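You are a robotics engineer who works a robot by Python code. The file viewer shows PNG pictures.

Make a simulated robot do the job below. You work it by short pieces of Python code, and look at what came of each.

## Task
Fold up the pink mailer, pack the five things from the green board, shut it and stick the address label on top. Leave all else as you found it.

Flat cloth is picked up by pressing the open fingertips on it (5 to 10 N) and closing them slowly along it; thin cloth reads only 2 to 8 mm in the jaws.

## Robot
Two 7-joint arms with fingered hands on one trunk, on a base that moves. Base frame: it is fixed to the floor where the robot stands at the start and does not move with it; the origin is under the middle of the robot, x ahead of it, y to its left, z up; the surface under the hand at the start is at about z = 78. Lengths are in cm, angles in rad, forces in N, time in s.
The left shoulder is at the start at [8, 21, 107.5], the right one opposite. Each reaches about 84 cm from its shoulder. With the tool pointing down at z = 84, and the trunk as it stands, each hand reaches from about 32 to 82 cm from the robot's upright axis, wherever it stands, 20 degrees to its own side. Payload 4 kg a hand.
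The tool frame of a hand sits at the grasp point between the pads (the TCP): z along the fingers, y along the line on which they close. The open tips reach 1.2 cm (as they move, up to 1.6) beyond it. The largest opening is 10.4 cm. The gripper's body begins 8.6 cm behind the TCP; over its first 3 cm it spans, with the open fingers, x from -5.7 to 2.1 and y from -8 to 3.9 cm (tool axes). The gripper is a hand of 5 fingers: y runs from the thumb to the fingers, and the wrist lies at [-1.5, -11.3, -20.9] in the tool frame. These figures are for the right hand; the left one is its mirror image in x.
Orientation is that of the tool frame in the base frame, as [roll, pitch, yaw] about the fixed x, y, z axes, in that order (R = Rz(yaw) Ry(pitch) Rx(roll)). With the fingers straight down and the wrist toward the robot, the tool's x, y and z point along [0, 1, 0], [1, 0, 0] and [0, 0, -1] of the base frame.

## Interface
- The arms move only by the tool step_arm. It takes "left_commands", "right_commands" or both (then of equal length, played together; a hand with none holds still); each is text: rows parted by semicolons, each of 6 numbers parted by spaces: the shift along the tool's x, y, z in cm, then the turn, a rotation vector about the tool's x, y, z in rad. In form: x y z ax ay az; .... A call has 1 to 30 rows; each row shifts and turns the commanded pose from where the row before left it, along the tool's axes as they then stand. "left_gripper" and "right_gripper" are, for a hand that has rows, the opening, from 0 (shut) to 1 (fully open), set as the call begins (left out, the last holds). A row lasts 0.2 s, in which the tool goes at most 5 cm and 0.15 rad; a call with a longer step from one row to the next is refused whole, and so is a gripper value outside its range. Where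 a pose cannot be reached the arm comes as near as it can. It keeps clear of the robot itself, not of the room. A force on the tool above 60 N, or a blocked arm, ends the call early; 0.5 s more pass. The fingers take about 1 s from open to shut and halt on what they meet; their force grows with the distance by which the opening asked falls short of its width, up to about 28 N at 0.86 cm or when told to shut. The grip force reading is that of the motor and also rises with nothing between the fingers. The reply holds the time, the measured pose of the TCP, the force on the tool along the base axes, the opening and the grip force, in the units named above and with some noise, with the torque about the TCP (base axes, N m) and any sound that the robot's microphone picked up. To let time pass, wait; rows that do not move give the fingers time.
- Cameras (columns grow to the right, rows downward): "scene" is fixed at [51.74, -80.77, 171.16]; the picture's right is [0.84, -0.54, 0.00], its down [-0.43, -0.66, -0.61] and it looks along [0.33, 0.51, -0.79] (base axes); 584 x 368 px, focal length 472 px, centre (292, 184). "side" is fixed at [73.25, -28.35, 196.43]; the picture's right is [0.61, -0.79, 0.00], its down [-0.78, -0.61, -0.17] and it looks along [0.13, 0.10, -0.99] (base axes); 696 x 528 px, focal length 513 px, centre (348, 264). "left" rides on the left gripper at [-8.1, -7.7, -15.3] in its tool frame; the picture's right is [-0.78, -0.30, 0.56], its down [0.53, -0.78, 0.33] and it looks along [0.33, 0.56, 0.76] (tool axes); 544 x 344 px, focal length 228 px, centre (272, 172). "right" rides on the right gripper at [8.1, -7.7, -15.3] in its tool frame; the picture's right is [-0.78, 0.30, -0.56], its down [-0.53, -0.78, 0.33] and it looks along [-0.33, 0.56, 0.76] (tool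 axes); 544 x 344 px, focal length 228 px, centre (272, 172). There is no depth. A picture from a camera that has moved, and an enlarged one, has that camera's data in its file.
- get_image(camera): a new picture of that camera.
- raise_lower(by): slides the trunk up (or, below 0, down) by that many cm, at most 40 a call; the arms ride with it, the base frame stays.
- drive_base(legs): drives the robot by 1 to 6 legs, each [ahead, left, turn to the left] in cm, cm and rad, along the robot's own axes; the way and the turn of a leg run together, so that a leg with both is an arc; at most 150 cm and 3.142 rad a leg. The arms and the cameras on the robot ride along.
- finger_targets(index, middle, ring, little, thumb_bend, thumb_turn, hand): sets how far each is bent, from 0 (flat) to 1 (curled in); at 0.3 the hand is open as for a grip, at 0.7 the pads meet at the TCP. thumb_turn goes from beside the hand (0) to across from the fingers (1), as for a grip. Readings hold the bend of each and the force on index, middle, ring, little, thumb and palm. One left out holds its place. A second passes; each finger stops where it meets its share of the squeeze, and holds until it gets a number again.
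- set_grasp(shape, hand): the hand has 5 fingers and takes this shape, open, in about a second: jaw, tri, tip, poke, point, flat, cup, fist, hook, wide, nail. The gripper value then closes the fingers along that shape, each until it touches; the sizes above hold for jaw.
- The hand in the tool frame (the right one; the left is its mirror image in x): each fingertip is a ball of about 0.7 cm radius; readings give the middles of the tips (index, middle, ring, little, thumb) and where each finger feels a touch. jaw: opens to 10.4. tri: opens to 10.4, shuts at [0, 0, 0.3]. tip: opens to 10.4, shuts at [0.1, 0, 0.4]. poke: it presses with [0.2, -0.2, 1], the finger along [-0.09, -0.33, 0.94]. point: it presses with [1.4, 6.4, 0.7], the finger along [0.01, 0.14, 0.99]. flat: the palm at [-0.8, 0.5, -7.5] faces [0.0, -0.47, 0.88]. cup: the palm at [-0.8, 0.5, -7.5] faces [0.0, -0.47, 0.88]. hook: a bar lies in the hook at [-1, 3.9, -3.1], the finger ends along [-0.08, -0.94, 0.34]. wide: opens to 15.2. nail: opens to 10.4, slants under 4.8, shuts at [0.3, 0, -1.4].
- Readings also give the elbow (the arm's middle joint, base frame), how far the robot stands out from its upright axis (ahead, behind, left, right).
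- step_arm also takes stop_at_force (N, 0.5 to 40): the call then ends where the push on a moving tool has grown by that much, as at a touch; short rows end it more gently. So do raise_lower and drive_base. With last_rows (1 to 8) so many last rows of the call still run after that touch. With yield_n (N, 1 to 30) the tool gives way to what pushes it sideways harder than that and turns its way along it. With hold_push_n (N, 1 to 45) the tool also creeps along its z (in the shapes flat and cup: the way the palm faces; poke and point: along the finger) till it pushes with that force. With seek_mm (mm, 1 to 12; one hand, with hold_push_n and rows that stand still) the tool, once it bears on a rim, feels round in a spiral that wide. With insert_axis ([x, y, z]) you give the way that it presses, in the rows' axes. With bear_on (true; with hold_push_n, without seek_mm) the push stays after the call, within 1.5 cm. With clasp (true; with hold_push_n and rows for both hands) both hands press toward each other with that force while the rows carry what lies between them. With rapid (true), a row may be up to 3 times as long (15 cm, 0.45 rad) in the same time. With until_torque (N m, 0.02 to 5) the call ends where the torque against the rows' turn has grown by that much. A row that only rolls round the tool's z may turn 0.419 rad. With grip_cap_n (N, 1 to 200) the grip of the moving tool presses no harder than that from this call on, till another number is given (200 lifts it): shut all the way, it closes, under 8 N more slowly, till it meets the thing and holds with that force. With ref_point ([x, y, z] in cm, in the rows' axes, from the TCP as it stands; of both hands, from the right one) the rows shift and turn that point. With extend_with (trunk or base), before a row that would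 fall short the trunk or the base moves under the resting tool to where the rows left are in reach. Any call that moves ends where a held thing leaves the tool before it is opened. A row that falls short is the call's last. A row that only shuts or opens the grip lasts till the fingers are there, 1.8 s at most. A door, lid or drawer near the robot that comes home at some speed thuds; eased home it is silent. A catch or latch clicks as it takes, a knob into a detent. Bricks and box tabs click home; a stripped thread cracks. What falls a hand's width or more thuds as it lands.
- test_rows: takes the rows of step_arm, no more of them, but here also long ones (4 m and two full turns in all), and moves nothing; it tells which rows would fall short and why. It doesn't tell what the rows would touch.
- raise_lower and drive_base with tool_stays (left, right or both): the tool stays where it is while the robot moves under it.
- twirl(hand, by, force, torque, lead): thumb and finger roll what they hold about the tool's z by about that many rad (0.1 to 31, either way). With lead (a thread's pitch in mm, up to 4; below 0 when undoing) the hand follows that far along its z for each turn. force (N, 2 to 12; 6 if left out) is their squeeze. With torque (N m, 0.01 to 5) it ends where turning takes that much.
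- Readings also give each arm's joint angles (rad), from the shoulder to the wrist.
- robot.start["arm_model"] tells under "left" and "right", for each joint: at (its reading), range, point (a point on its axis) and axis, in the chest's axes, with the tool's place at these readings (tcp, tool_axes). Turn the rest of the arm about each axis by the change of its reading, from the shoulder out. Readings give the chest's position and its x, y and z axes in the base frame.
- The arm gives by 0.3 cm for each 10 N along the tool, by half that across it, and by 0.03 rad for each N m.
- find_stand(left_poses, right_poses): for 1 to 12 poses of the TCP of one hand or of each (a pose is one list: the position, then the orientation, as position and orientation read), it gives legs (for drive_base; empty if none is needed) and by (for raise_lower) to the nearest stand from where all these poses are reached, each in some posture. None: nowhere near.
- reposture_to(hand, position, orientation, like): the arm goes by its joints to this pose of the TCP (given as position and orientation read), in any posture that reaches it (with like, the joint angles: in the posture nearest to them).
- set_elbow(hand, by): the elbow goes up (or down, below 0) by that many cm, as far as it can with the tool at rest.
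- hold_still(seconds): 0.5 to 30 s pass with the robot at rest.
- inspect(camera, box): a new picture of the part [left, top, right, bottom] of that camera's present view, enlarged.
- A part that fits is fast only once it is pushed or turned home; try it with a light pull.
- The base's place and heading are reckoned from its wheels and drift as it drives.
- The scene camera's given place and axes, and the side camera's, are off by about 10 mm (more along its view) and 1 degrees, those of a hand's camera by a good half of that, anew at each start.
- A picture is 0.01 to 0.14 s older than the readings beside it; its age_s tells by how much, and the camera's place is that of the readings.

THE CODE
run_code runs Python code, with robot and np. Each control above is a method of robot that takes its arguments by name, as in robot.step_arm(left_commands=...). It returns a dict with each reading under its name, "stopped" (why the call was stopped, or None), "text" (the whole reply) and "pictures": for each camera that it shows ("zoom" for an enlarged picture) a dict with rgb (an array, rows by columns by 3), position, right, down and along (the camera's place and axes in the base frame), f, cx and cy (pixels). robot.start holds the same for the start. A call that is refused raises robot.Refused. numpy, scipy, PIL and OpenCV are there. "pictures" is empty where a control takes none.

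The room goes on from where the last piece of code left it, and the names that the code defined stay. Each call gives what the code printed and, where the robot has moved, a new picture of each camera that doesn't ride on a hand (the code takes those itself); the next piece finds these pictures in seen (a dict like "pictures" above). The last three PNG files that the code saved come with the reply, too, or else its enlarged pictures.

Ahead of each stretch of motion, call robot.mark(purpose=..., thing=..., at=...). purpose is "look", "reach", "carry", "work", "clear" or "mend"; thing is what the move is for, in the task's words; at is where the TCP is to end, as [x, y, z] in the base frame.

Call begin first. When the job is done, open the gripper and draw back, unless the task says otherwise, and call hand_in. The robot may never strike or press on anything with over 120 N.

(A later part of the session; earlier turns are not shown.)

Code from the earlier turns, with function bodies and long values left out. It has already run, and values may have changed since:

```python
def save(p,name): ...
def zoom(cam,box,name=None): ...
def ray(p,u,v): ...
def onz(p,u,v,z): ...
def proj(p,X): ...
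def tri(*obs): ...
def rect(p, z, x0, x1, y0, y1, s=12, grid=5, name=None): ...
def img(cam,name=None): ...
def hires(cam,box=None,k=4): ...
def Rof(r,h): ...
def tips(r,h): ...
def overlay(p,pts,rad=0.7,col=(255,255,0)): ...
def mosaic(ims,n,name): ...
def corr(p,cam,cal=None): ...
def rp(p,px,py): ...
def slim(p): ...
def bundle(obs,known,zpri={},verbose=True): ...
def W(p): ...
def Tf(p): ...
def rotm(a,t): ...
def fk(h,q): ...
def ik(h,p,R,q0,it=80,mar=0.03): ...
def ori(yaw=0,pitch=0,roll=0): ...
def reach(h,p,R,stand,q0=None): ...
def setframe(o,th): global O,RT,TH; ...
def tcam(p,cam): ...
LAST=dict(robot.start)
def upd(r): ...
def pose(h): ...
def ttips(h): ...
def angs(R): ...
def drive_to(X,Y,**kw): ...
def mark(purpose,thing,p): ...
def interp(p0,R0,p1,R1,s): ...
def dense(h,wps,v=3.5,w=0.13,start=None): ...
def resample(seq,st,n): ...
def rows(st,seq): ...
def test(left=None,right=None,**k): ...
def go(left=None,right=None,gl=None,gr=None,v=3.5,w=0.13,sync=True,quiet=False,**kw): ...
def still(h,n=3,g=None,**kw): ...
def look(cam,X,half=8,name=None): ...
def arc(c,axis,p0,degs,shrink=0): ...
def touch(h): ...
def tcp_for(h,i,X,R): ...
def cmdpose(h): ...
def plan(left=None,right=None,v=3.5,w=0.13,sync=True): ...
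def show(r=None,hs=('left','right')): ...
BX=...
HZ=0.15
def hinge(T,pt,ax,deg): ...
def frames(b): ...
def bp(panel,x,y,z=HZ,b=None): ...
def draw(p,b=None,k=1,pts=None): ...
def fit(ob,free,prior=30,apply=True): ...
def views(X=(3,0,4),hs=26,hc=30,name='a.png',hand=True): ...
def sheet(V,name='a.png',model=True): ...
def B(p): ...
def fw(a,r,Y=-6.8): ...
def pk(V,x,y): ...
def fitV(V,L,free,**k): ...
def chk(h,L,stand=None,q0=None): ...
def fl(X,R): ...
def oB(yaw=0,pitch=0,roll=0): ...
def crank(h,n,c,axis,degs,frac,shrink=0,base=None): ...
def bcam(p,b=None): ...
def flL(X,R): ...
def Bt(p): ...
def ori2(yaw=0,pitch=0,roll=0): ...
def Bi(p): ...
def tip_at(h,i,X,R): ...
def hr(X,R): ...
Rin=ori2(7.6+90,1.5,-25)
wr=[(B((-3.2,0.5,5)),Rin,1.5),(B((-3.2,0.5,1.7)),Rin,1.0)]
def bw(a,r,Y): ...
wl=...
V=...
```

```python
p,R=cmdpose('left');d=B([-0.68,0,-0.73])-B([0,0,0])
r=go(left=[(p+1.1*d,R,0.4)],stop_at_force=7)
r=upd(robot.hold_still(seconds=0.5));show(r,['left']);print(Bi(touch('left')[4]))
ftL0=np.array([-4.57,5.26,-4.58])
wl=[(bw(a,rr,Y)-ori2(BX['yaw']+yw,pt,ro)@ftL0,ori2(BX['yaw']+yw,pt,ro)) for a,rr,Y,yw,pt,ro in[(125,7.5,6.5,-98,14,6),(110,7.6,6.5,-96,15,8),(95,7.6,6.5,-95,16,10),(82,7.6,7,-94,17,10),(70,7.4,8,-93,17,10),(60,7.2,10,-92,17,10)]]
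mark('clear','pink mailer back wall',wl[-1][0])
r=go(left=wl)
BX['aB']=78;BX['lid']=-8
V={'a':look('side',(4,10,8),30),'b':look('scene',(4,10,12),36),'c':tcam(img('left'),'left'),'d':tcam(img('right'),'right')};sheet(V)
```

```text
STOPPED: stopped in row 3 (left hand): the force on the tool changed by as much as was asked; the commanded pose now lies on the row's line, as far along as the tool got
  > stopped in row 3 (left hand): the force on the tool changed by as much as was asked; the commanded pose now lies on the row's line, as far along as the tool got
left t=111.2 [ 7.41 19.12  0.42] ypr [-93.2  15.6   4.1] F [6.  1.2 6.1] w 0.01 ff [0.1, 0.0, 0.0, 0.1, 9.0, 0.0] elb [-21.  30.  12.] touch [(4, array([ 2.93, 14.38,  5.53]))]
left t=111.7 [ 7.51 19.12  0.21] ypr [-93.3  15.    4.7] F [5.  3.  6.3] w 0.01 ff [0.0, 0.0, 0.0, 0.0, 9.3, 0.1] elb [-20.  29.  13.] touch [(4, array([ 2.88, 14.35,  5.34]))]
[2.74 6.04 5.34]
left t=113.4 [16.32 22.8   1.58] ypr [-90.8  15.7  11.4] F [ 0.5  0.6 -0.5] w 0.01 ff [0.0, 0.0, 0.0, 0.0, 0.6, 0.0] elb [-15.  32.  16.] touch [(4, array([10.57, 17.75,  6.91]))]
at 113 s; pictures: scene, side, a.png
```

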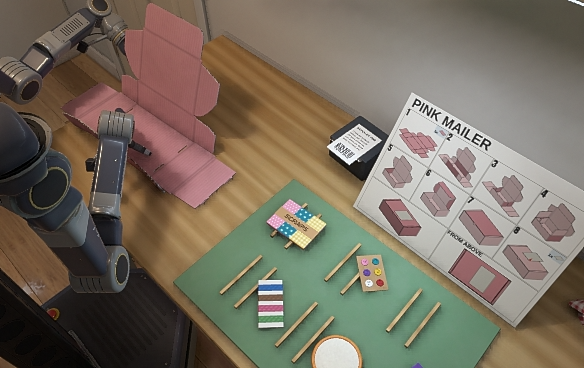

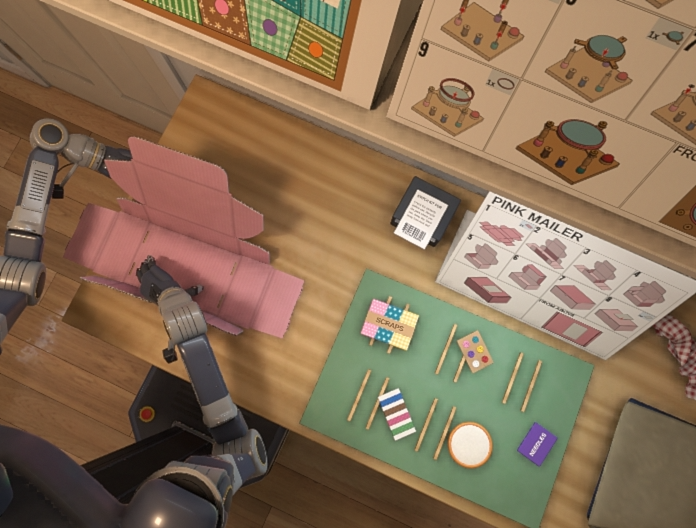

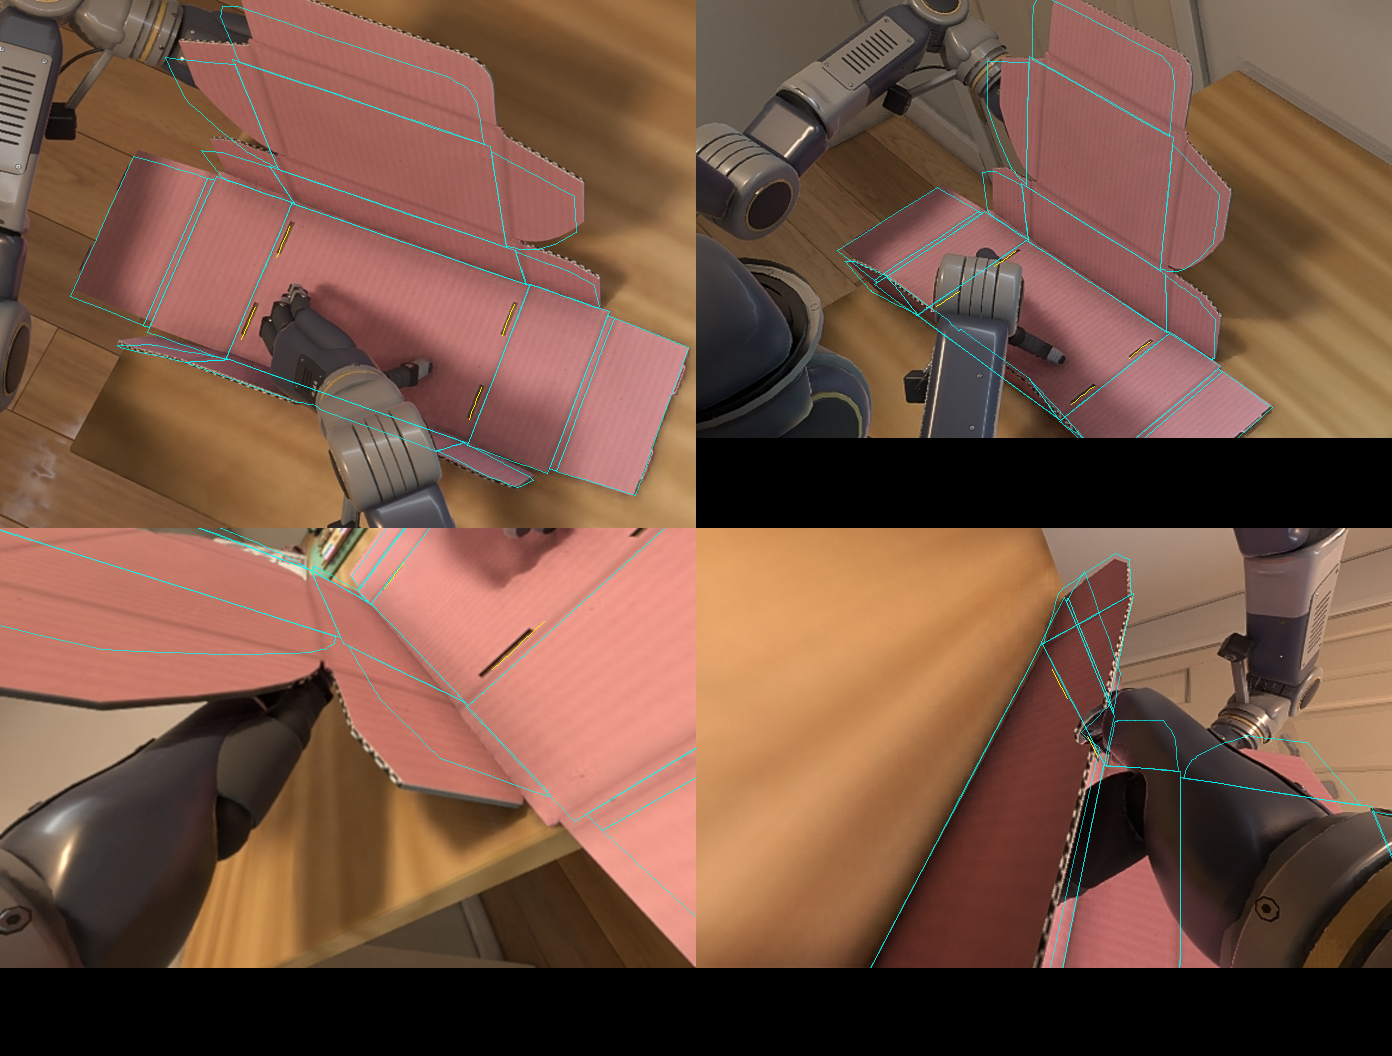

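```python
pr,Rr=pose('right');pl,Rl=pose('left')
Ra=ori2(BX['yaw']-90,12,0)
wl=[(pl+B([1.5,2.5,-1])-B([0,0,0]),None)]
mark('reach','pink mailer left back ear',tcp_for('left',0,B((13.2,17.6,2.8)),Ra))
r=go(wl,[(pr+[0,0,1.2],None,1.2)],quiet=True)
Rin=oB(90,0.5)
wl=[tip_at('left',0,B((14.5,15,3.2)),Ra),tip_at('left',0,B((13.2,17.6,2.8)),Ra)]
wr=[(B((-1.7,-4.5,2.6)),Rin),(B((-1.7,-4.5,1.75)),Rin,0.8)]
r=go(wl,wr,gr=0.46)
r=still('right',3,hold_push_n=20,bear_on=True)
BX['aB']=58
V={'a':look('side',(4,10,8),30),'b':look('scene',(4,10,12),36),'c':tcam(img('left'),'left'),'d':tcam(img('right'),'right')};sheet(V);print(Bi(ttips('right')),Bi(ttips('left')))
```

```text
left t=117.5 [12.66 35.91 -1.51] ypr [-84.8  12.2   0.1] F [ 0.1 -0.5 -0.5] w 0.01 ff [0.1, 0.0, 0.1, 0.0, 0.1, 0.0] elb [-14.  36.  20.] touch None
right t=117.5 [-0.6   3.41  1.56] ypr [95.2  0.7 -0.2] F [-0.1  0.2 -0.2] w 7.14 ff [0.0, 0.1, 0.0, 0.0, 0.0, 0.1] elb [-22. -23.  10.] touch None
right t=118.3 [-0.58  3.55  1.5 ] ypr [95.2  0.4 -0.6] F [-1.7  1.4 21.1] w 7.07 ff [1.4, 4.6, 0.1, 0.0, 14.2, 0.0] elb [-22. -22.  11.] touch [(0, array([-1.89,  7.91,  0.41])), (1, array([-0.19,  7.86,  0.3 ])), (4, array([-0.48, -1.36,  0.36]))]
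[[-2.28 -0.18  1.04]
 [-0.6  -0.16  1.13]
 [ 1.06 -0.11  1.61]
 [ 2.56  0.08  2.93]
 [-1.67 -8.79  1.19]] [[13.12 17.68  2.94]
 [15.51 16.62  2.67]
 [17.54 17.74  2.43]
 [19.8  19.93  3.56]
 [10.31 22.11  4.23]]
at 118 s; pictures: scene, side, a.png
```

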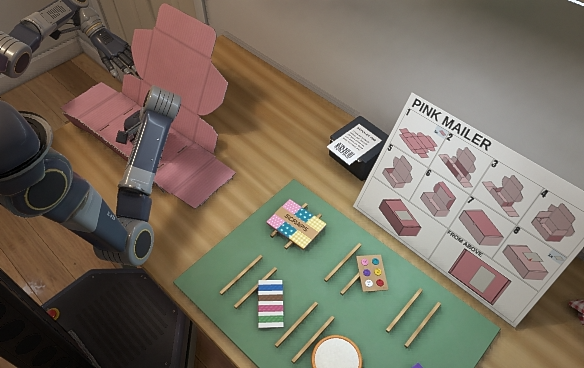

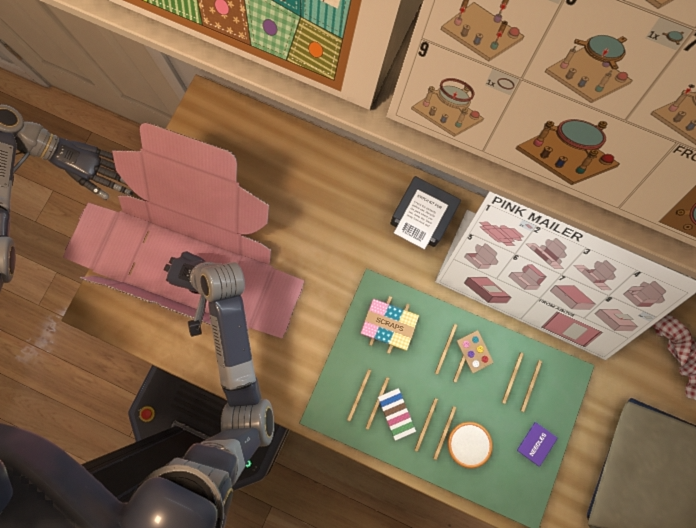

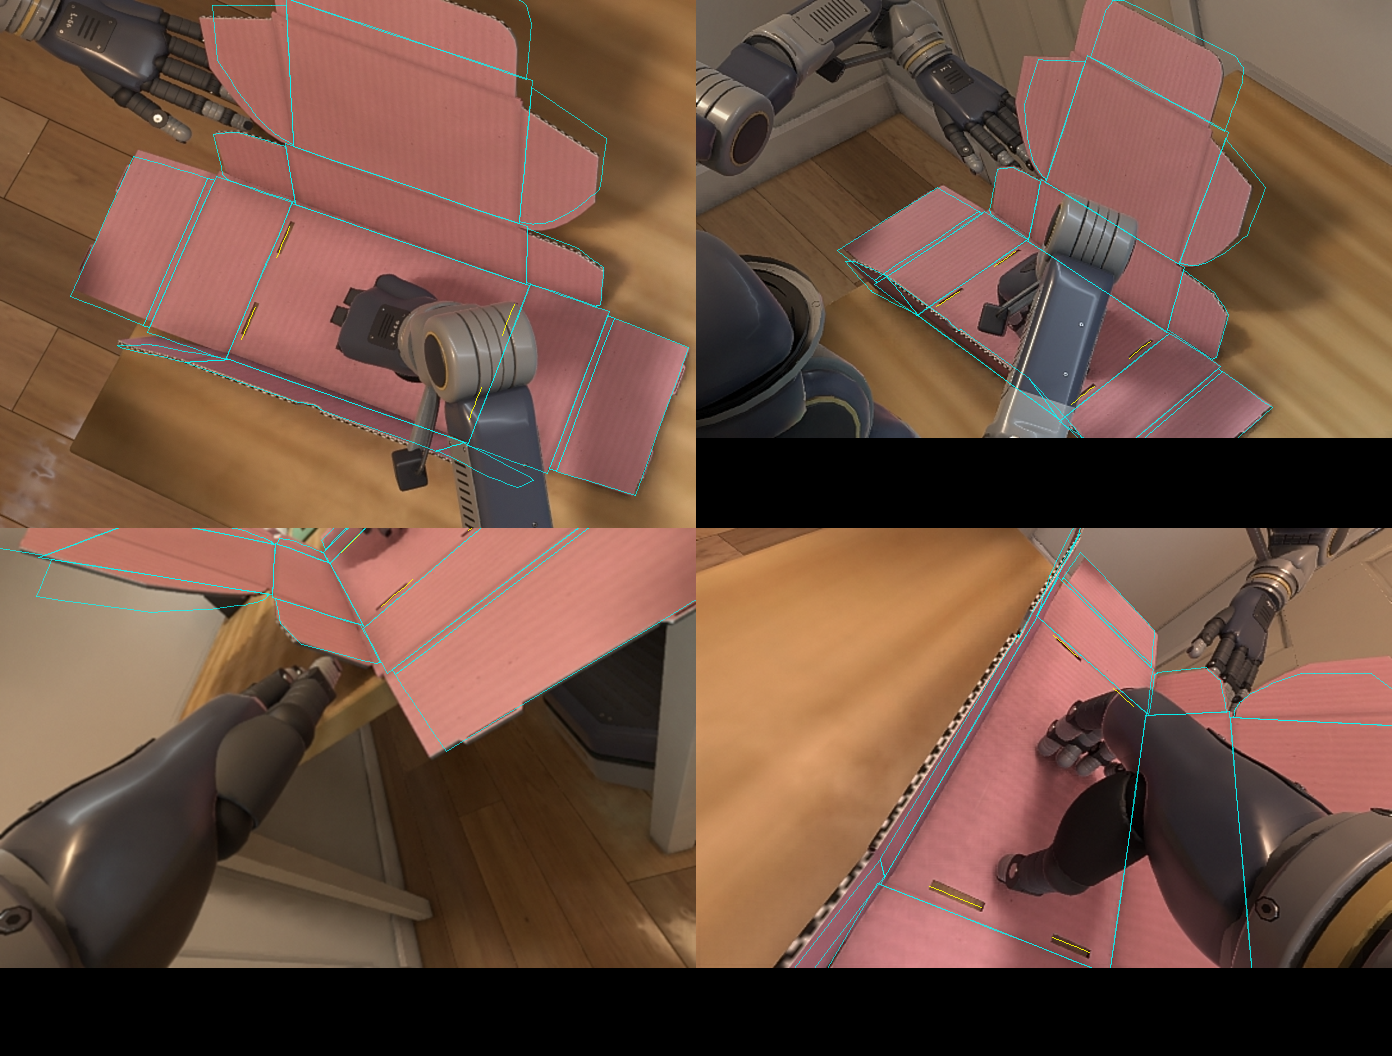

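```python
BX.update(y=7.95,aB=59.5,lid=-2,wL=10,eBL=-7,eBR=-7)
FTL=np.array([[-1.21,9.42,-2.1],[1.12,10.48,-1.7],[3.2,9.31,-1.98],[5.28,7.07,-3.0],[-4.57,5.26,-4.58]])
def ear_pose(name,wall,eps,u,h,R,FT,ref=(0,1),lead=(0,1,2,3),off=0.8):
    b=dict(BX);b['aB' if name[1]=='B' else 'aF']=wall;b[name]=eps;T_=frames(b)[name];sx=1 if name[1]=='B' else -1;sy=1 if name[2]=='L' else -1
    X=(T_@np.array([sx*(7.7+h),sy*(11.55+u),HZ-off,1]))[:3];p=X-R@FT[list(ref)].mean(0)
    loc=((p+FT@R.T)-T_[:3,3])@T_[:3,:3];ok=[i for i in lead if -0.3<sy*loc[i,1]-11.55<7.3]
    d=max(loc[i,2] for i in ok)-(HZ-off);p=p-T_[:3,2]*d
    loc=((p+FT@R.T)-T_[:3,3])@T_[:3,:3]
    return p,R,np.c_[sy*loc[:,1]-11.55,sx*loc[:,0]-7.7,HZ-loc[:,2]]
wl=[]
for wall,eps,u,h,yw,ref in[(62,-7,5.0,3.6,-90,(0,1)),(77,5,5.0,3.6,-90,(0,1)),(77,25,4.9,3.5,-90,(0,1)),(72,50,4.8,3.3,-88,(0,1)),(66,75,4.3,3.2,-82,(1,)),(60,95,4.9,3.0,-76,(1,)),(56,112,5.1,3.0,-72,(1,)),(54,124,5.2,3.0,-68,(1,))]:
    p,R,info=ear_pose('eBL',wall,eps,u,h,ori2(BX['yaw']+yw,12,0),FTL,ref);wl.append((p,R,2.2));print(eps,Bi(p+R@FTL[1]).round(1),info.round(1).tolist())
test(left=wl)
mark('work','pink mailer left back ear',wl[-1][0])
r=go(left=wl);show(None,['right'])
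BX.update(aB=54,eBL=124)
V={'a':look('side',(4,16,4),20),'b':look('scene',(4,16,4),20),'c':tcam(img('left'),'left'),'d':tcam(img('right'),'right')};sheet(V)
```

```text
-7 [12.8 15.7  2.1] [[5.4, 3.1, 0.8], [4.6, 4.1, 3.1], [6.0, 5.1, 4.7], [8.6, 6.5, 6.0], [9.5, 2.9, -3.4]]
5 [11.1 16.1  3.2] [[5.7, 3.4, 0.8], [4.3, 3.8, 3.0], [5.4, 4.3, 5.1], [7.6, 5.3, 7.2], [10.5, 4.2, -2.4]]
25 [ 9.1 16.1  3.6] [[5.9, 3.3, 0.8], [3.9, 3.7, 2.4], [4.1, 4.2, 4.8], [5.5, 5.2, 7.5], [11.6, 4.1, -0.5]]
50 [ 7.1 15.   4.1] [[6.0, 3.0, 0.8], [3.6, 3.6, 1.5], [2.9, 4.2, 3.7], [3.2, 5.4, 6.7], [11.8, 3.4, 1.8]]
75 [ 5.4 13.4  4.7] [[6.7, 2.4, 1.0], [4.3, 3.2, 0.8], [3.0, 4.0, 2.7], [2.4, 5.2, 5.6], [11.9, 2.2, 3.8]]
95 [ 4.9 11.9  5.2] [[7.1, 1.9, 1.5], [4.9, 3.0, 0.8], [3.3, 3.9, 2.3], [2.1, 5.1, 5.1], [11.4, 1.0, 5.5]]
112 [ 5.2 10.4  5.4] [[7.0, 1.7, 2.0], [5.1, 3.0, 0.8], [3.2, 3.9, 2.0], [1.4, 5.1, 4.4], [10.1, 0.4, 6.8]]
124 [5.6 9.3 5.4] [[6.9, 1.6, 2.2], [5.2, 3.0, 0.8], [3.2, 3.9, 1.7], [1.1, 4.9, 3.9], [9.2, 0.0, 7.3]]
every row is in reach
left fingertips at the last pose, as now bent (base frame): [[65.6, 23.7, 83.9], [68.1, 24.4, 83.6], [69.0, 26.6, 83.4], [69.3, 29.8, 84.6], [60.7, 25.3, 85.3]]
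left t=121.3 [-0.05 25.58  1.56] ypr [-62.8  11.9  -0.1] F [ 0.2  1.4 -0.8] w 9.6 ff [0.0, 0.8, 0.0, 0.1, 0.0, 0.0] elb [-29.  23.  10.] touch [(1, array([ 6.18, 16.6 ,  5.76]))]
right t=121.3 [-0.71  3.49  1.55] ypr [94.9  0.4 -0.7] F [-1.8 -0.4 20. ] w 7.15 ff [0.0, 5.0, 0.0, 0.1, 15.0, 0.0] elb [-22. -22.  10.] touch [(1, array([-0.3 ,  7.78,  0.39])), (4, array([-0.71, -1.45,  0.43]))]
at 121 s; pictures: scene, side, a.png
```

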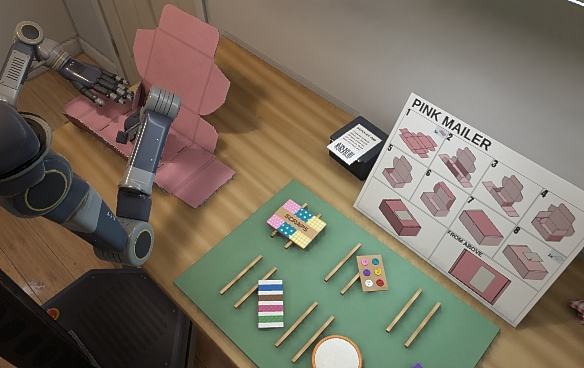

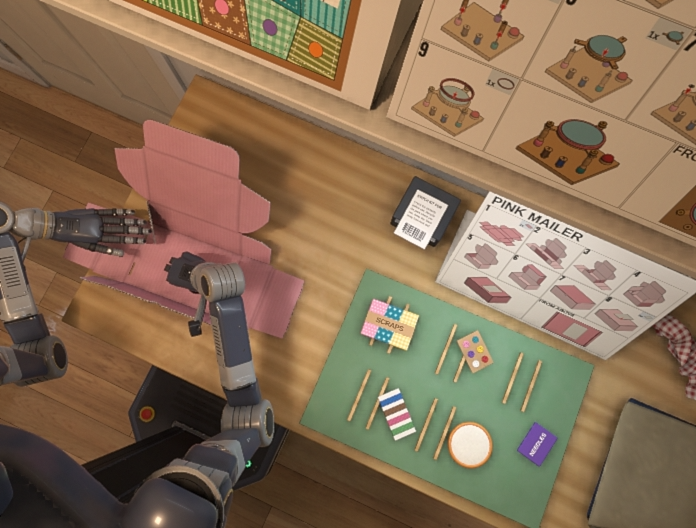

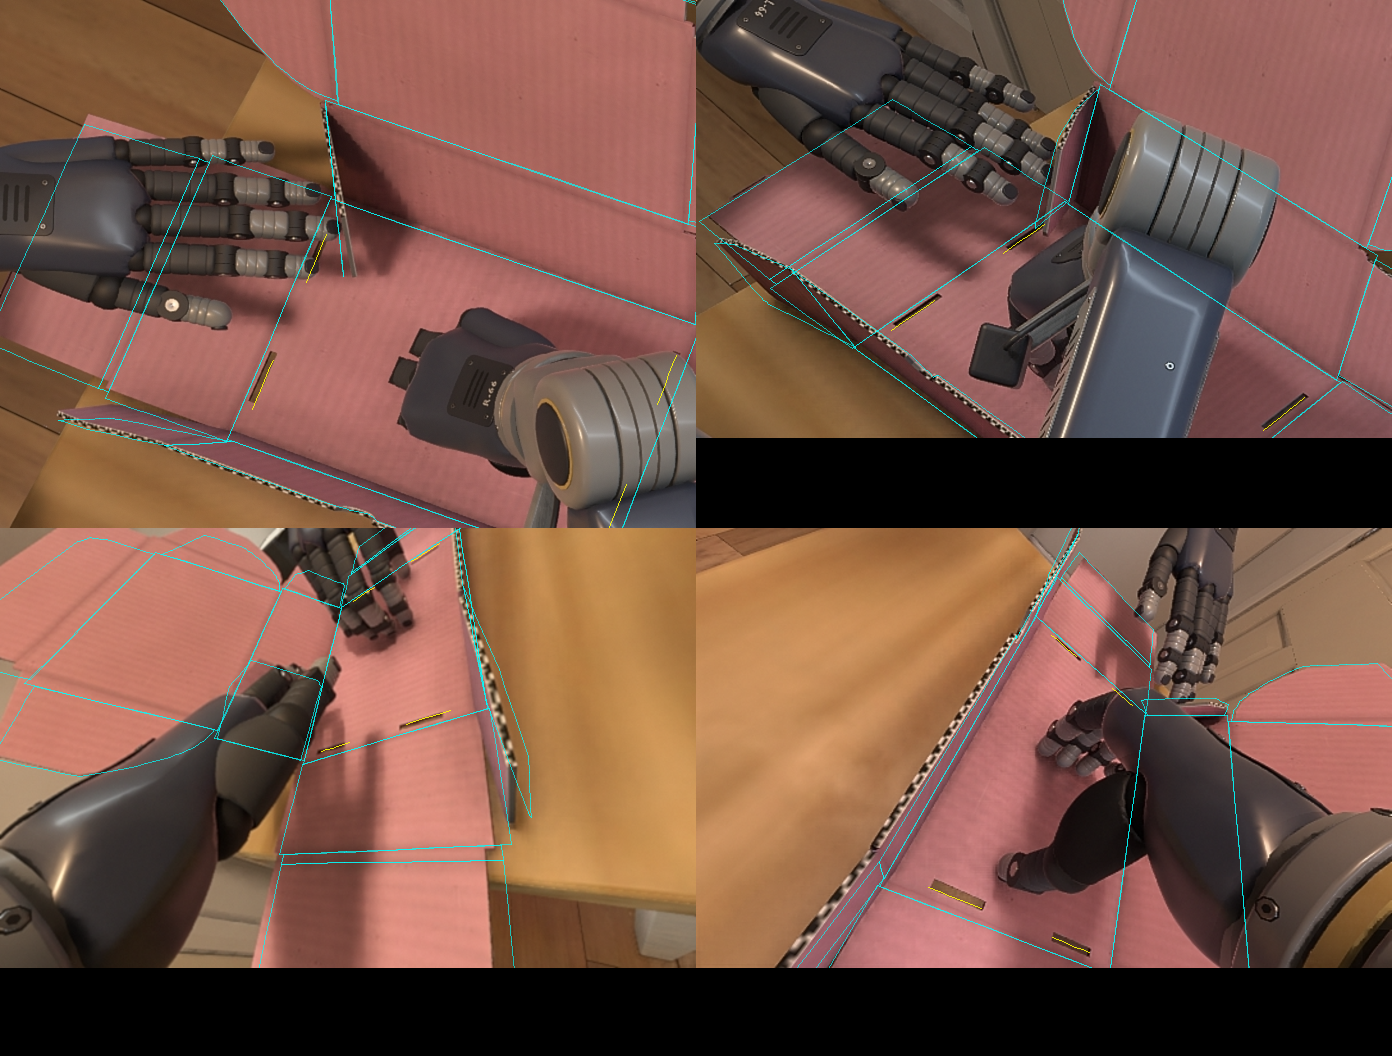

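```python
BX.update(yaw=4.7,x=0.65,y=7.97,aF=79,eFL=-5,eFR=-7)
def lm(X,yw,pt=12): return tip_at('left',1,B(X),ori2(BX['yaw']+yw,pt,0))
w0=[lm((3.8,13.5,5.0),-72),lm((1.5,18,4.6),-74),lm((-4,21.5,4),-70),lm((-10.5,22,3.5),-62),lm((-12,18.5,3.2),-55)]
wl=[]
for wall,eps,u,h,yw,ref in[(80,-5,4.4,2.8,-50,(1,)),(92,8,4.6,2.8,-52,(1,)),(92,30,5.0,2.8,-60,(1,)),(89,55,5.4,2.8,-72,(1,)),(84,80,5.5,2.8,-85,(1,)),(78,100,5.6,2.8,-97,(1,)),(74,118,5.8,2.8,-105,(1,)),(72,132,6.0,2.8,-110,(1,))]:
    p,R,info=ear_pose('eFL',wall,eps,u,h,ori2(BX['yaw']+yw,12,0),FTL,ref);wl.append((p,R,2.2));print(eps,Bi(p+R@FTL[1]).round(1),info.round(1).tolist(),'cam',Bi(p+R@np.array([-8.1,-7.7,-15.3])).round(1))
test(left=w0+wl)
chk('left',[(str(i),w[0],w[1]) for i,w in enumerate(w0+wl)])
```

```text
-5 [-10.3  15.8   2.5] [[4.0, 3.4, 4.3], [4.4, 2.8, 1.8], [6.6, 2.7, 0.8], [9.7, 3.2, 0.4], [5.8, 5.9, 9.3]] cam [-30.6  25.6  12.1]
8 [-8.3 16.3  3. ] [[3.7, 2.9, 3.8], [4.6, 2.8, 1.4], [6.9, 2.9, 0.8], [10.1, 3.4, 1.1], [4.5, 4.3, 9.5]] cam [-28.3  26.9  12.5]
30 [-5.8 16.3  2.9] [[3.5, 2.9, 2.9], [5.0, 2.8, 0.8], [7.4, 2.9, 0.8], [10.4, 3.4, 1.9], [2.9, 4.3, 8.6]] cam [-24.1  29.5  12.4]
55 [-3.8 15.3  3. ] [[3.5, 3.0, 2.6], [5.4, 2.8, 0.8], [7.7, 2.8, 1.3], [10.4, 3.3, 3.0], [1.7, 4.7, 7.9]] cam [-18.9  32.1  12.5]
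80 [-2.7 13.3  3.5] [[3.3, 3.2, 2.1], [5.5, 2.8, 0.8], [7.7, 2.6, 1.8], [10.0, 3.0, 4.0], [0.5, 5.2, 6.9]] cam [-13.7  33.   13. ]
100 [-2.8 11.4  4.1] [[3.3, 3.4, 1.8], [5.6, 2.8, 0.8], [7.6, 2.4, 2.1], [9.6, 2.4, 4.6], [0.1, 5.5, 6.3]] cam [-9.4 32.9 13.6]
118 [-3.2  9.5  4.4] [[3.4, 3.5, 1.4], [5.8, 2.8, 0.8], [7.5, 2.2, 2.4], [9.0, 2.0, 5.2], [-0.5, 5.6, 5.4]] cam [-6.8 31.8 13.9]
132 [-3.8  8.1  4.4] [[3.5, 3.5, 1.1], [6.0, 2.8, 0.8], [7.4, 2.1, 2.6], [8.4, 1.7, 5.6], [-0.9, 5.5, 4.4]] cam [-5.4 30.7 13.9]
left hand would fall short: row 4, 5, 6, 7, 8, 9, 10 (row 4: joint 1, 3, 5 at its end (1 is at the shoulder); short by 2.4 cm and 0.052 rad; another posture of the arm reaches the last pose; with extend_with the robot looks for a place from which the rows are in reach)
left fingertips at the last pose, as now bent (base frame): [[57.1, 22.0, 82.9], [59.2, 20.7, 82.7], [61.5, 21.8, 82.4], [63.8, 23.9, 83.6], [54.4, 26.4, 84.2]]
left 0 err 0.0 margin 0.18 elb [-31.  30.  11.] wr [-6. 45. 19.] [ 1.53  0.41 -0.94  1.51  1.21 -1.83 -1.54]
left 1 err 0.0 margin 0.15 elb [-34.  36.  15.] wr [-8. 50. 19.] [ 1.72  0.63 -1.21  1.41  1.44 -1.75 -1.63]
left 2 err 0.7 margin 0.03 elb [-35.  31.  12.] wr [-15.  53.  18.] [ 1.84  0.47 -0.98  1.43  1.23 -1.98 -1.76]
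left 3 err 8.5 margin 0.03 elb [-33.  27.  11.] wr [-18.  53.  14.] [ 1.84  0.34 -0.79  1.39  1.02 -1.98 -1.84]
left 4 err 0.0 margin 0.37 elb [-51.  25.  19.] wr [-29.  45.  17.] [-0.35 -0.79  1.19  1.79  1.57 -1.58 -1.71]
left 5 err 0.0 margin 0.41 elb [-51.  21.  18.] wr [-28.  41.  17.] [-0.17 -0.75  1.02  1.9   1.48 -1.5  -1.64]
left 6 err 0.0 margin 0.43 elb [-50.  24.  17.] wr [-26.  42.  17.] [-0.33 -0.72  1.1   1.87  1.49 -1.49 -1.58]
left 7 err 0.0 margin 0.44 elb [-47.  30.  17.] wr [-21.  45.  17.] [-0.66 -0.71  1.26  1.76  1.53 -1.5  -1.57]
left 8 err 0.0 margin 0.41 elb [-42.  36.  18.] wr [-14.  46.  17.] [-1.03 -0.75  1.43  1.62  1.59 -1.54 -1.62]
left 9 err 0.0 margin 0.35 elb [-36.  40.  19.] wr [-7. 46. 18.] [-1.35 -0.8   1.54  1.49  1.65 -1.59 -1.68]
left 10 err 0.0 margin 0.29 elb [-32.  42.  20.] wr [-2. 44. 18.] [-1.58 -0.86  1.59  1.4   1.71 -1.64 -1.75]
left 11 err 0.0 margin 0.15 elb [-28.  42.  20.] wr [ 2. 42. 19.] [-1.71 -0.89  1.6   1.36  1.73 -1.67 -1.79]
left 12 err 0.0 margin 0.08 elb [-27.  42.  21.] wr [ 3. 40. 19.] [-1.79 -0.9   1.6   1.35  1.73 -1.68 -1.81]
at 121 s; pictures: scene, side
```

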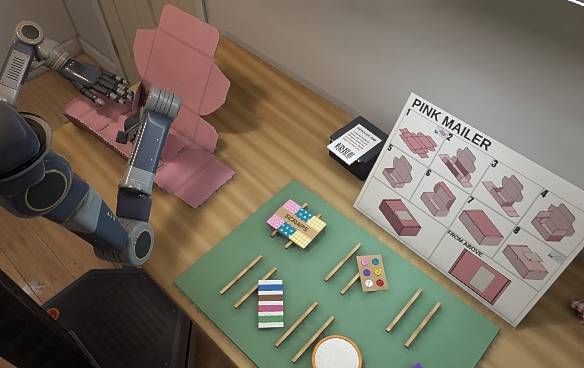

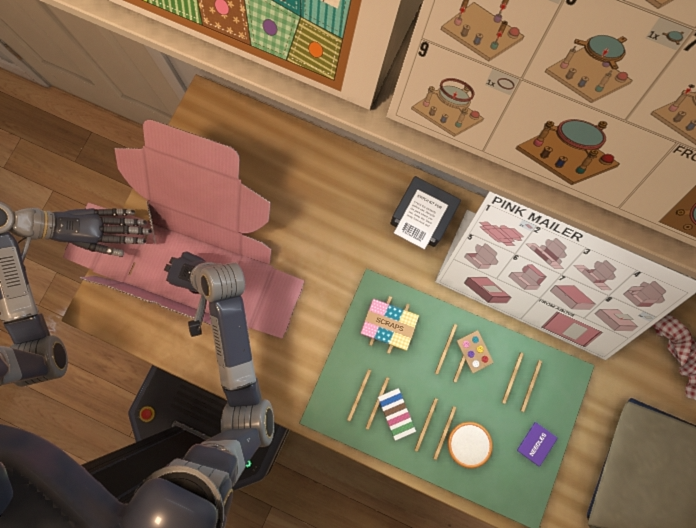

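```python
def front_ear_plan(pt,yws,pr=False):
    w0=[lm((3.8,13.5,5.0),-72,10),lm((1.5,18,4.6),-72,(10+pt)/2),lm((-4,21.2,4),(yws[0]-72)/2,pt),lm((-12.5,21.2,3.2),yws[0],pt),lm((-13,18,2.8),yws[0],pt)]
    wl=[]
    for (wall,eps,u,h),yw in zip([(80,-5,4.2,2.8),(92,8,4.4,2.8),(92,30,4.8,2.8),(89,55,5.4,2.8),(84,80,5.5,2.8),(78,100,5.6,2.8),(74,118,5.8,2.8),(72,132,6.0,2.8)],yws):
        p,R,info=ear_pose('eFL',wall,eps,u,h,ori2(BX['yaw']+yw,pt,0),FTL,(1,));wl.append((p,R,2.2))
        if pr: print(eps,Bi(p+R@FTL[1]).round(1),info.round(1).tolist())
    return w0,wl
for pt,y0 in[(-5,-60),(-15,-60),(-15,-75),(-25,-60)]:
    w0,wl=front_ear_plan(pt,np.linspace(y0,-105,8));print(pt,y0);test(left=w0+wl)
```

```text
-5 -60
left hand would fall short: row 4, 5, 6, 7, 8 (row 4: the arm would meet the robot's body; short by 4.8 cm and 0.052 rad; another posture of the arm reaches the last pose; with extend_with the robot looks for a place from which the rows are in reach)
left fingertips at the last pose, as now bent (base frame): [[57.0, 21.5, 83.2], [59.2, 20.6, 82.6], [61.4, 21.9, 82.7], [63.6, 23.8, 84.4], [54.0, 25.2, 85.7]]
-15 -60
left hand would fall short: row 4, 5, 6, 7, 8 (row 4: the arm would meet the robot's body; short by 6.0 cm and 0.07 rad; another posture of the arm reaches the last pose; with extend_with the robot looks for a place from which the rows are in reach)
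left fingertips at the last pose, as now bent (base frame): [[57.0, 21.4, 83.3], [59.2, 20.6, 82.6], [61.4, 21.9, 82.9], [63.6, 23.4, 84.9], [54.1, 24.6, 86.5]]
-15 -75
left hand would fall short: row 4, 5, 6 (row 4: the arm would meet the robot's body; short by 2.3 cm and 0.017 rad; another posture of the arm reaches the last pose; with extend_with the robot looks for a place from which the rows are in reach)
left fingertips at the last pose, as now bent (base frame): [[57.0, 21.4, 83.3], [59.2, 20.6, 82.5], [61.4, 21.9, 82.9], [63.6, 23.4, 84.9], [54.0, 24.6, 86.5]]
-25 -60
left hand would fall short: row 4, 5, 6 (row 4: the arm would meet the robot's body; short by 4.6 cm and 0.052 rad; another posture of the arm reaches the last pose; with extend_with the robot looks for a place from which the rows are in reach)
left fingertips at the last pose, as now bent (base frame): [[57.1, 21.3, 83.4], [59.3, 20.6, 82.5], [61.4, 21.8, 83.0], [63.7, 23.0, 85.3], [54.1, 23.8, 87.1]]
at 121 s; pictures: scene, side
```

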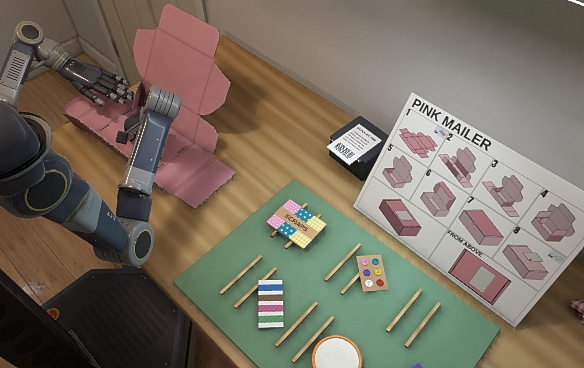

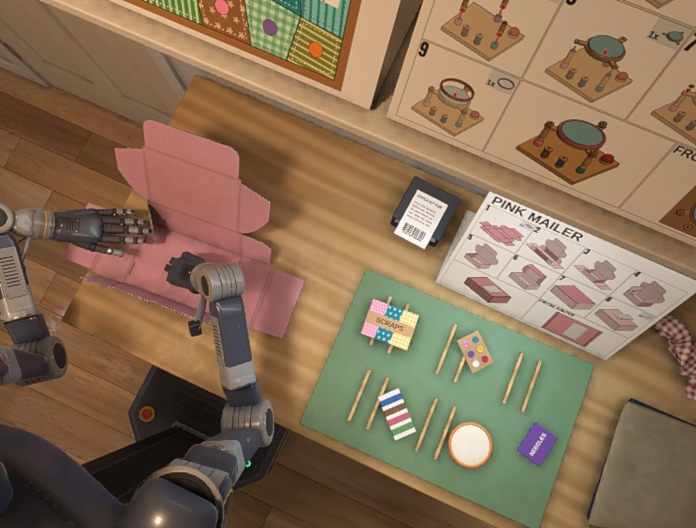

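```python
w0=[lm((3.8,13.5,5.0),-70,10),lm((0.5,17.5,4.4),-64,8),lm((-3.5,19.3,3.5),-58,6)]
mark('reach','pink mailer left front ear',w0[-1][0]+[-9,5,0])
r=go(left=w0)
r=upd(robot.drive_base(legs=[[-9,5,0]],tool_stays='right'));show(r);print(Tf(LAST['chest position']),Bi(ttips('left')))
BX.update(aB=59,eBL=65)
V={'a':look('side',(2,14,4),24),'b':look('scene',(2,14,4),24),'c':tcam(img('left'),'left'),'d':tcam(img('right'),'right')};sheet(V)
```

```text
left t=126.3 [-11.23  35.     0.1 ] ypr [-53.2   6.   -0.1] F [0.2 0.1 0.6] w 9.6 ff [0.0, 0.0, 0.0, 0.0, 0.0, 0.0] elb [-39.  47.  41.] touch None
left t=128.8 [-19.86  40.2    0.09] ypr [-53.2   6.1   0.1] F [-0.7  0.6 -0.9] w 9.6 ff [0.1, 0.0, 0.0, 0.0, 0.1, 0.1] elb [-48.  52.  41.] touch None
right t=128.8 [-0.56  3.42  1.4 ] ypr [95.3  0.5 -0.3] F [-4.6 -2.3 18.3] w 6.59 ff [6.6, 2.4, 0.1, 0.0, 10.2, 0.0] elb [-25. -18.  13.] touch [(0, array([-1.96,  7.48,  0.18])), (1, array([-0.1 ,  7.64,  0.29])), (4, array([-0.63, -1.44,  0.2 ]))]
[-46.22   3.48  39.29] [[-13.88  25.26   3.6 ]
 [-11.37  25.62   3.08]
 [-10.2   27.72   3.09]
 [ -9.37  30.66   4.43]
 [-18.52  27.4    5.35]]
at 129 s; pictures: scene, side, a.png
```

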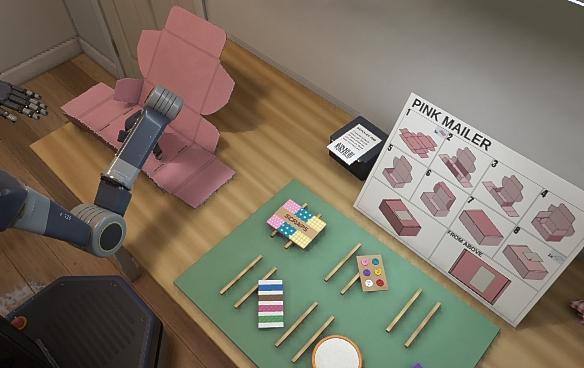

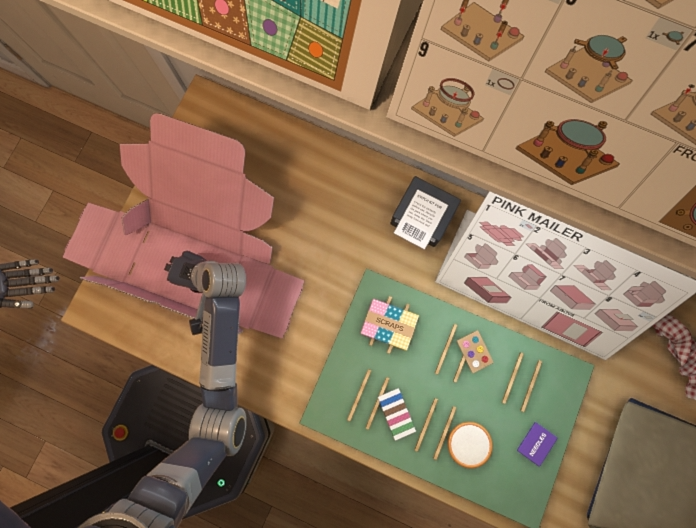

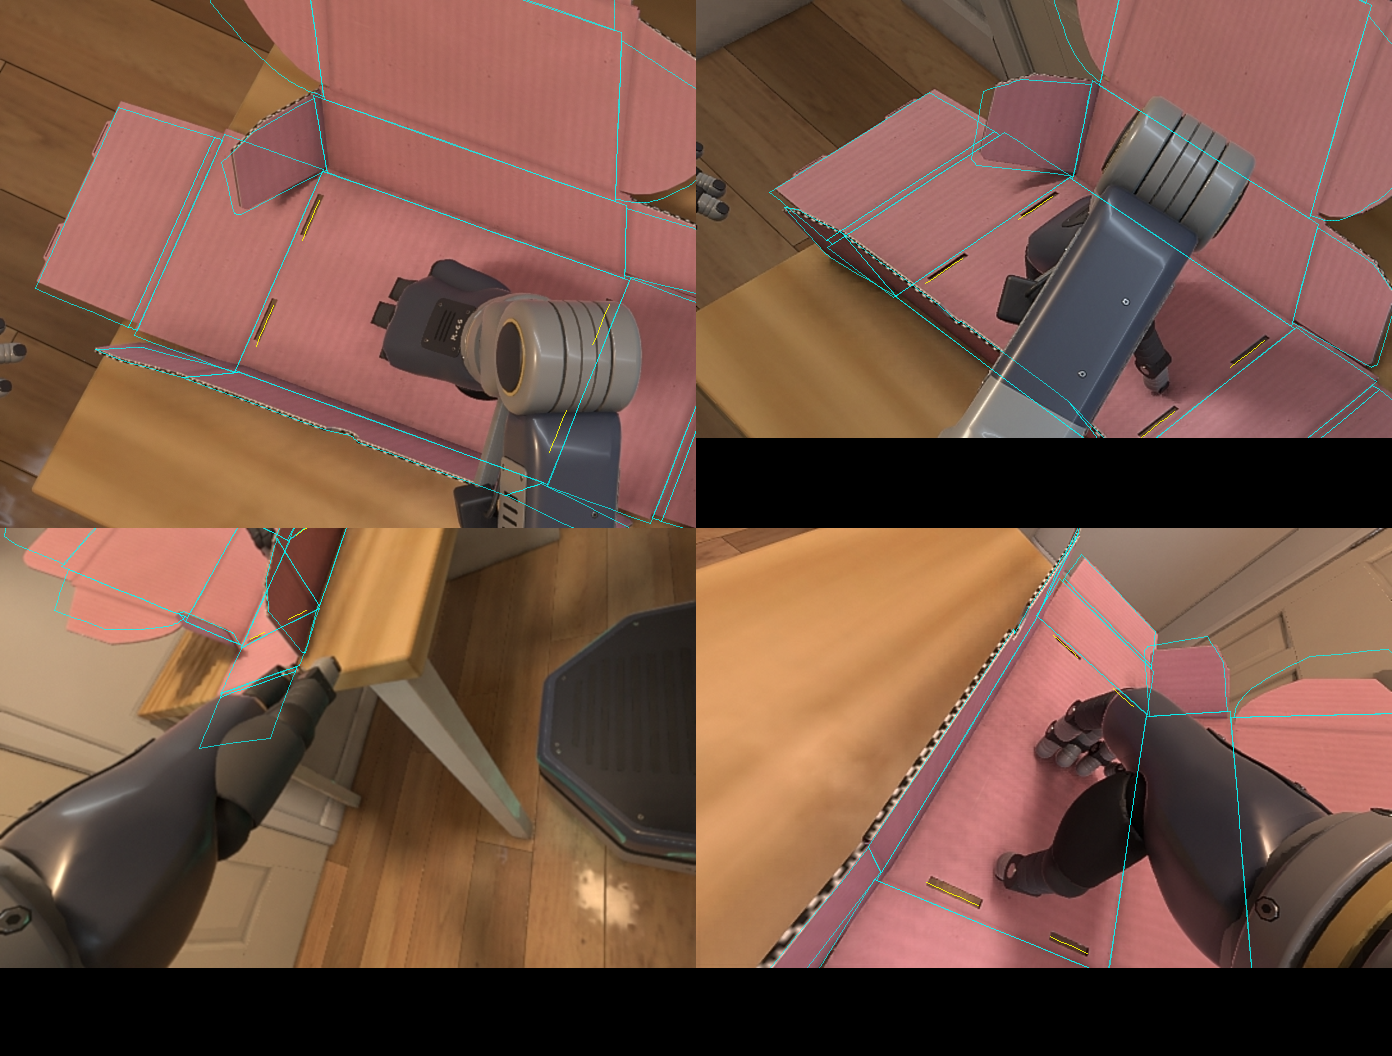

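```python
BX.update(x=0.75,y=8.05,yaw=4.6,aB=57,eBL=70)
_,wl=front_ear_plan(6,[-52,-54,-60,-72,-85,-95,-102,-106],True)
w0=[lm((-12.5,19,2.8),-54,6)]
test(left=w0+wl);print(LAST['left_joint angles'])
chk('left',[(str(i),w[0],w[1]) for i,w in enumerate(w0+wl)])
```

```text
-5 [-10.4  15.6   2.5] [[3.8, 3.5, 4.4], [4.2, 2.8, 1.9], [6.3, 2.8, 0.8], [9.4, 3.5, 0.2], [5.7, 6.4, 9.2]]
8 [-8.4 16.1  3. ] [[3.6, 3.0, 3.9], [4.4, 2.8, 1.5], [6.7, 3.0, 0.8], [9.8, 3.8, 1.0], [4.4, 4.8, 9.4]]
30 [-5.9 16.1  2.9] [[3.3, 3.0, 2.9], [4.8, 2.8, 0.8], [7.2, 3.0, 0.8], [10.1, 3.8, 1.8], [2.6, 4.8, 8.5]]
55 [-3.8 15.3  3. ] [[3.5, 3.1, 2.5], [5.4, 2.8, 0.8], [7.7, 2.9, 1.3], [10.4, 3.7, 2.9], [1.6, 5.2, 7.7]]
80 [-2.7 13.3  3.5] [[3.3, 3.3, 2.1], [5.5, 2.8, 0.8], [7.7, 2.7, 1.8], [10.0, 3.3, 3.9], [0.6, 5.7, 6.7]]
100 [-2.8 11.4  4.1] [[3.3, 3.5, 1.7], [5.6, 2.8, 0.8], [7.6, 2.5, 2.2], [9.5, 2.8, 4.7], [0.0, 6.1, 5.9]]
118 [-3.2  9.5  4.4] [[3.4, 3.6, 1.3], [5.8, 2.8, 0.8], [7.4, 2.3, 2.5], [8.9, 2.4, 5.4], [-0.5, 6.2, 4.9]]
132 [-3.8  8.1  4.4] [[3.6, 3.7, 0.9], [6.0, 2.8, 0.8], [7.3, 2.2, 2.7], [8.2, 2.2, 5.8], [-0.8, 6.2, 3.9]]
every row is in reach
left fingertips at the last pose, as now bent (base frame): [[57.1, 21.5, 83.0], [59.4, 20.5, 82.5], [61.5, 21.7, 82.5], [63.7, 23.8, 83.8], [54.1, 25.6, 84.8]]
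[1.859, 1.588, -2.396, 1.74, 2.608, -0.654, -1.932]
left 0 err 0.0 margin 0.03 elb [-48.  53.  41.] wr [-28.  44.  19.] [ 1.84  1.57 -2.5   1.97  2.5  -0.35 -1.78]
left 1 err 0.0 margin 0.05 elb [-47.  53.  37.] wr [-27.  40.  19.] [ 1.82  1.45 -2.44  2.03  1.9  -0.29 -1.17]
left 2 err 0.0 margin 0.07 elb [-47.  53.  36.] wr [-24.  42.  20.] [ 1.8   1.42 -2.34  1.97  1.92 -0.4  -1.18]
left 3 err 0.0 margin 0.12 elb [-45.  53.  32.] wr [-20.  43.  20.] [ 1.75  1.29 -2.16  1.84  1.89 -0.65 -1.21]
left 4 err 0.0 margin 0.21 elb [-43.  50.  23.] wr [-13.  45.  20.] [ 1.65  0.99 -1.8   1.63  1.7  -1.13 -1.31]
left 5 err 0.0 margin 0.47 elb [-37.  48.  20.] wr [-7. 45. 20.] [ 1.4   0.88 -1.52  1.45  1.62 -1.4  -1.44]
left 6 err 0.0 margin 0.56 elb [-32.  48.  22.] wr [-2. 43. 21.] [ 1.22  0.95 -1.49  1.34  1.7  -1.45 -1.54]
left 7 err 0.0 margin 0.53 elb [-29.  48.  23.] wr [ 0. 41. 21.] [ 1.1   0.98 -1.48  1.28  1.74 -1.48 -1.6 ]
left 8 err 0.0 margin 0.52 elb [-28.  47.  23.] wr [ 1. 39. 21.] [ 1.04  1.   -1.48  1.26  1.75 -1.49 -1.62]
at 129 s; pictures: scene, side
```

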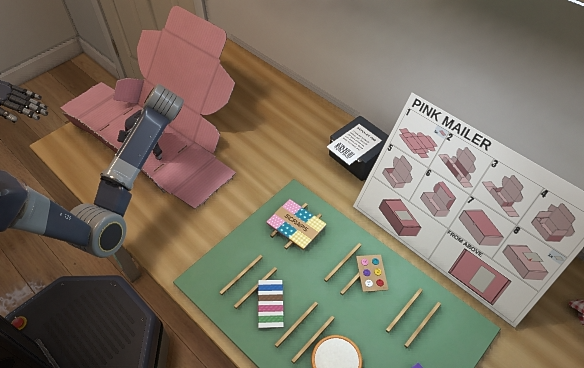

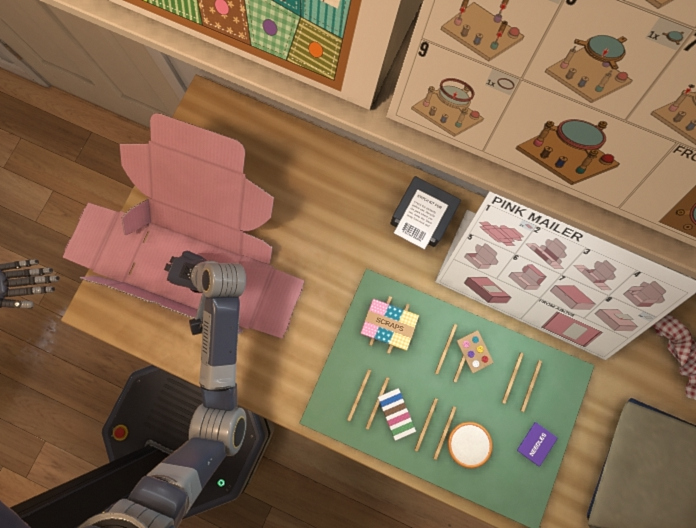

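```python
mark('work','pink mailer left front ear',wl[-1][0])
r=go(left=w0+wl);show(None,['right'])
p1=draw(look('side',(0,16,4),20),dict(BX,aF=72,eFL=132))
Rs=ori2(BX['yaw']-88,22,0)
w1=[lm((-3,13,4.3),-98,8),lm((-2,19,4),-92,14),tip_at('left',1,B((0,27,2.6)),Rs),tip_at('left',1,B((0,30,1.0)),Rs)]
mark('reach','pink mailer left side wall',w1[-1][0])
r=go(left=w1)
BX.update(eFL=72)
V={'a':look('side',(0,18,4),22),'b':look('scene',(0,18,4),22),'c':tcam(img('left'),'left'),'d':tcam(img('right'),'right')};sheet(V);p1.save('b.png')
```

```text
left t=132.6 [-2.57 25.89  1.56] ypr [-101.4    6.3   -0.1] F [0.5 0.6 0.7] w 0.0 ff [1.0, 0.0, 0.1, 0.1, 0.1, 0.0] elb [-23.  50.  35.] touch [(0, array([-6.12, 16.37,  4.96]))]
right t=132.6 [-0.39  3.52  1.44] ypr [95.3  0.5 -0.3] F [-4.6 -1.8 18.5] w 6.63 ff [5.9, 2.9, 0.0, 0.0, 10.6, 0.0] elb [-25. -18.  13.] touch [(0, array([-1.9 ,  7.68,  0.44])), (1, array([0.06, 7.77, 0.39])), (4, array([-0.48, -1.22,  0.28]))]
  > left hand out of reach, approached as far as the arm can: row 8 (row 8: joint 4 at its end (1 is at the shoulder); short by 0.5 cm and 0.0 rad)
left t=134.7 [-3.99 46.84 -4.26] ypr [-83.6  21.7   0.1] F [-0.4  0.1  0. ] w 9.61 ff [0.0, 0.0, 0.1, 0.1, 0.0, 0.0] elb [-23.  46.  26.] touch None
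at 135 s; pictures: scene, side, a.png, b.png
```

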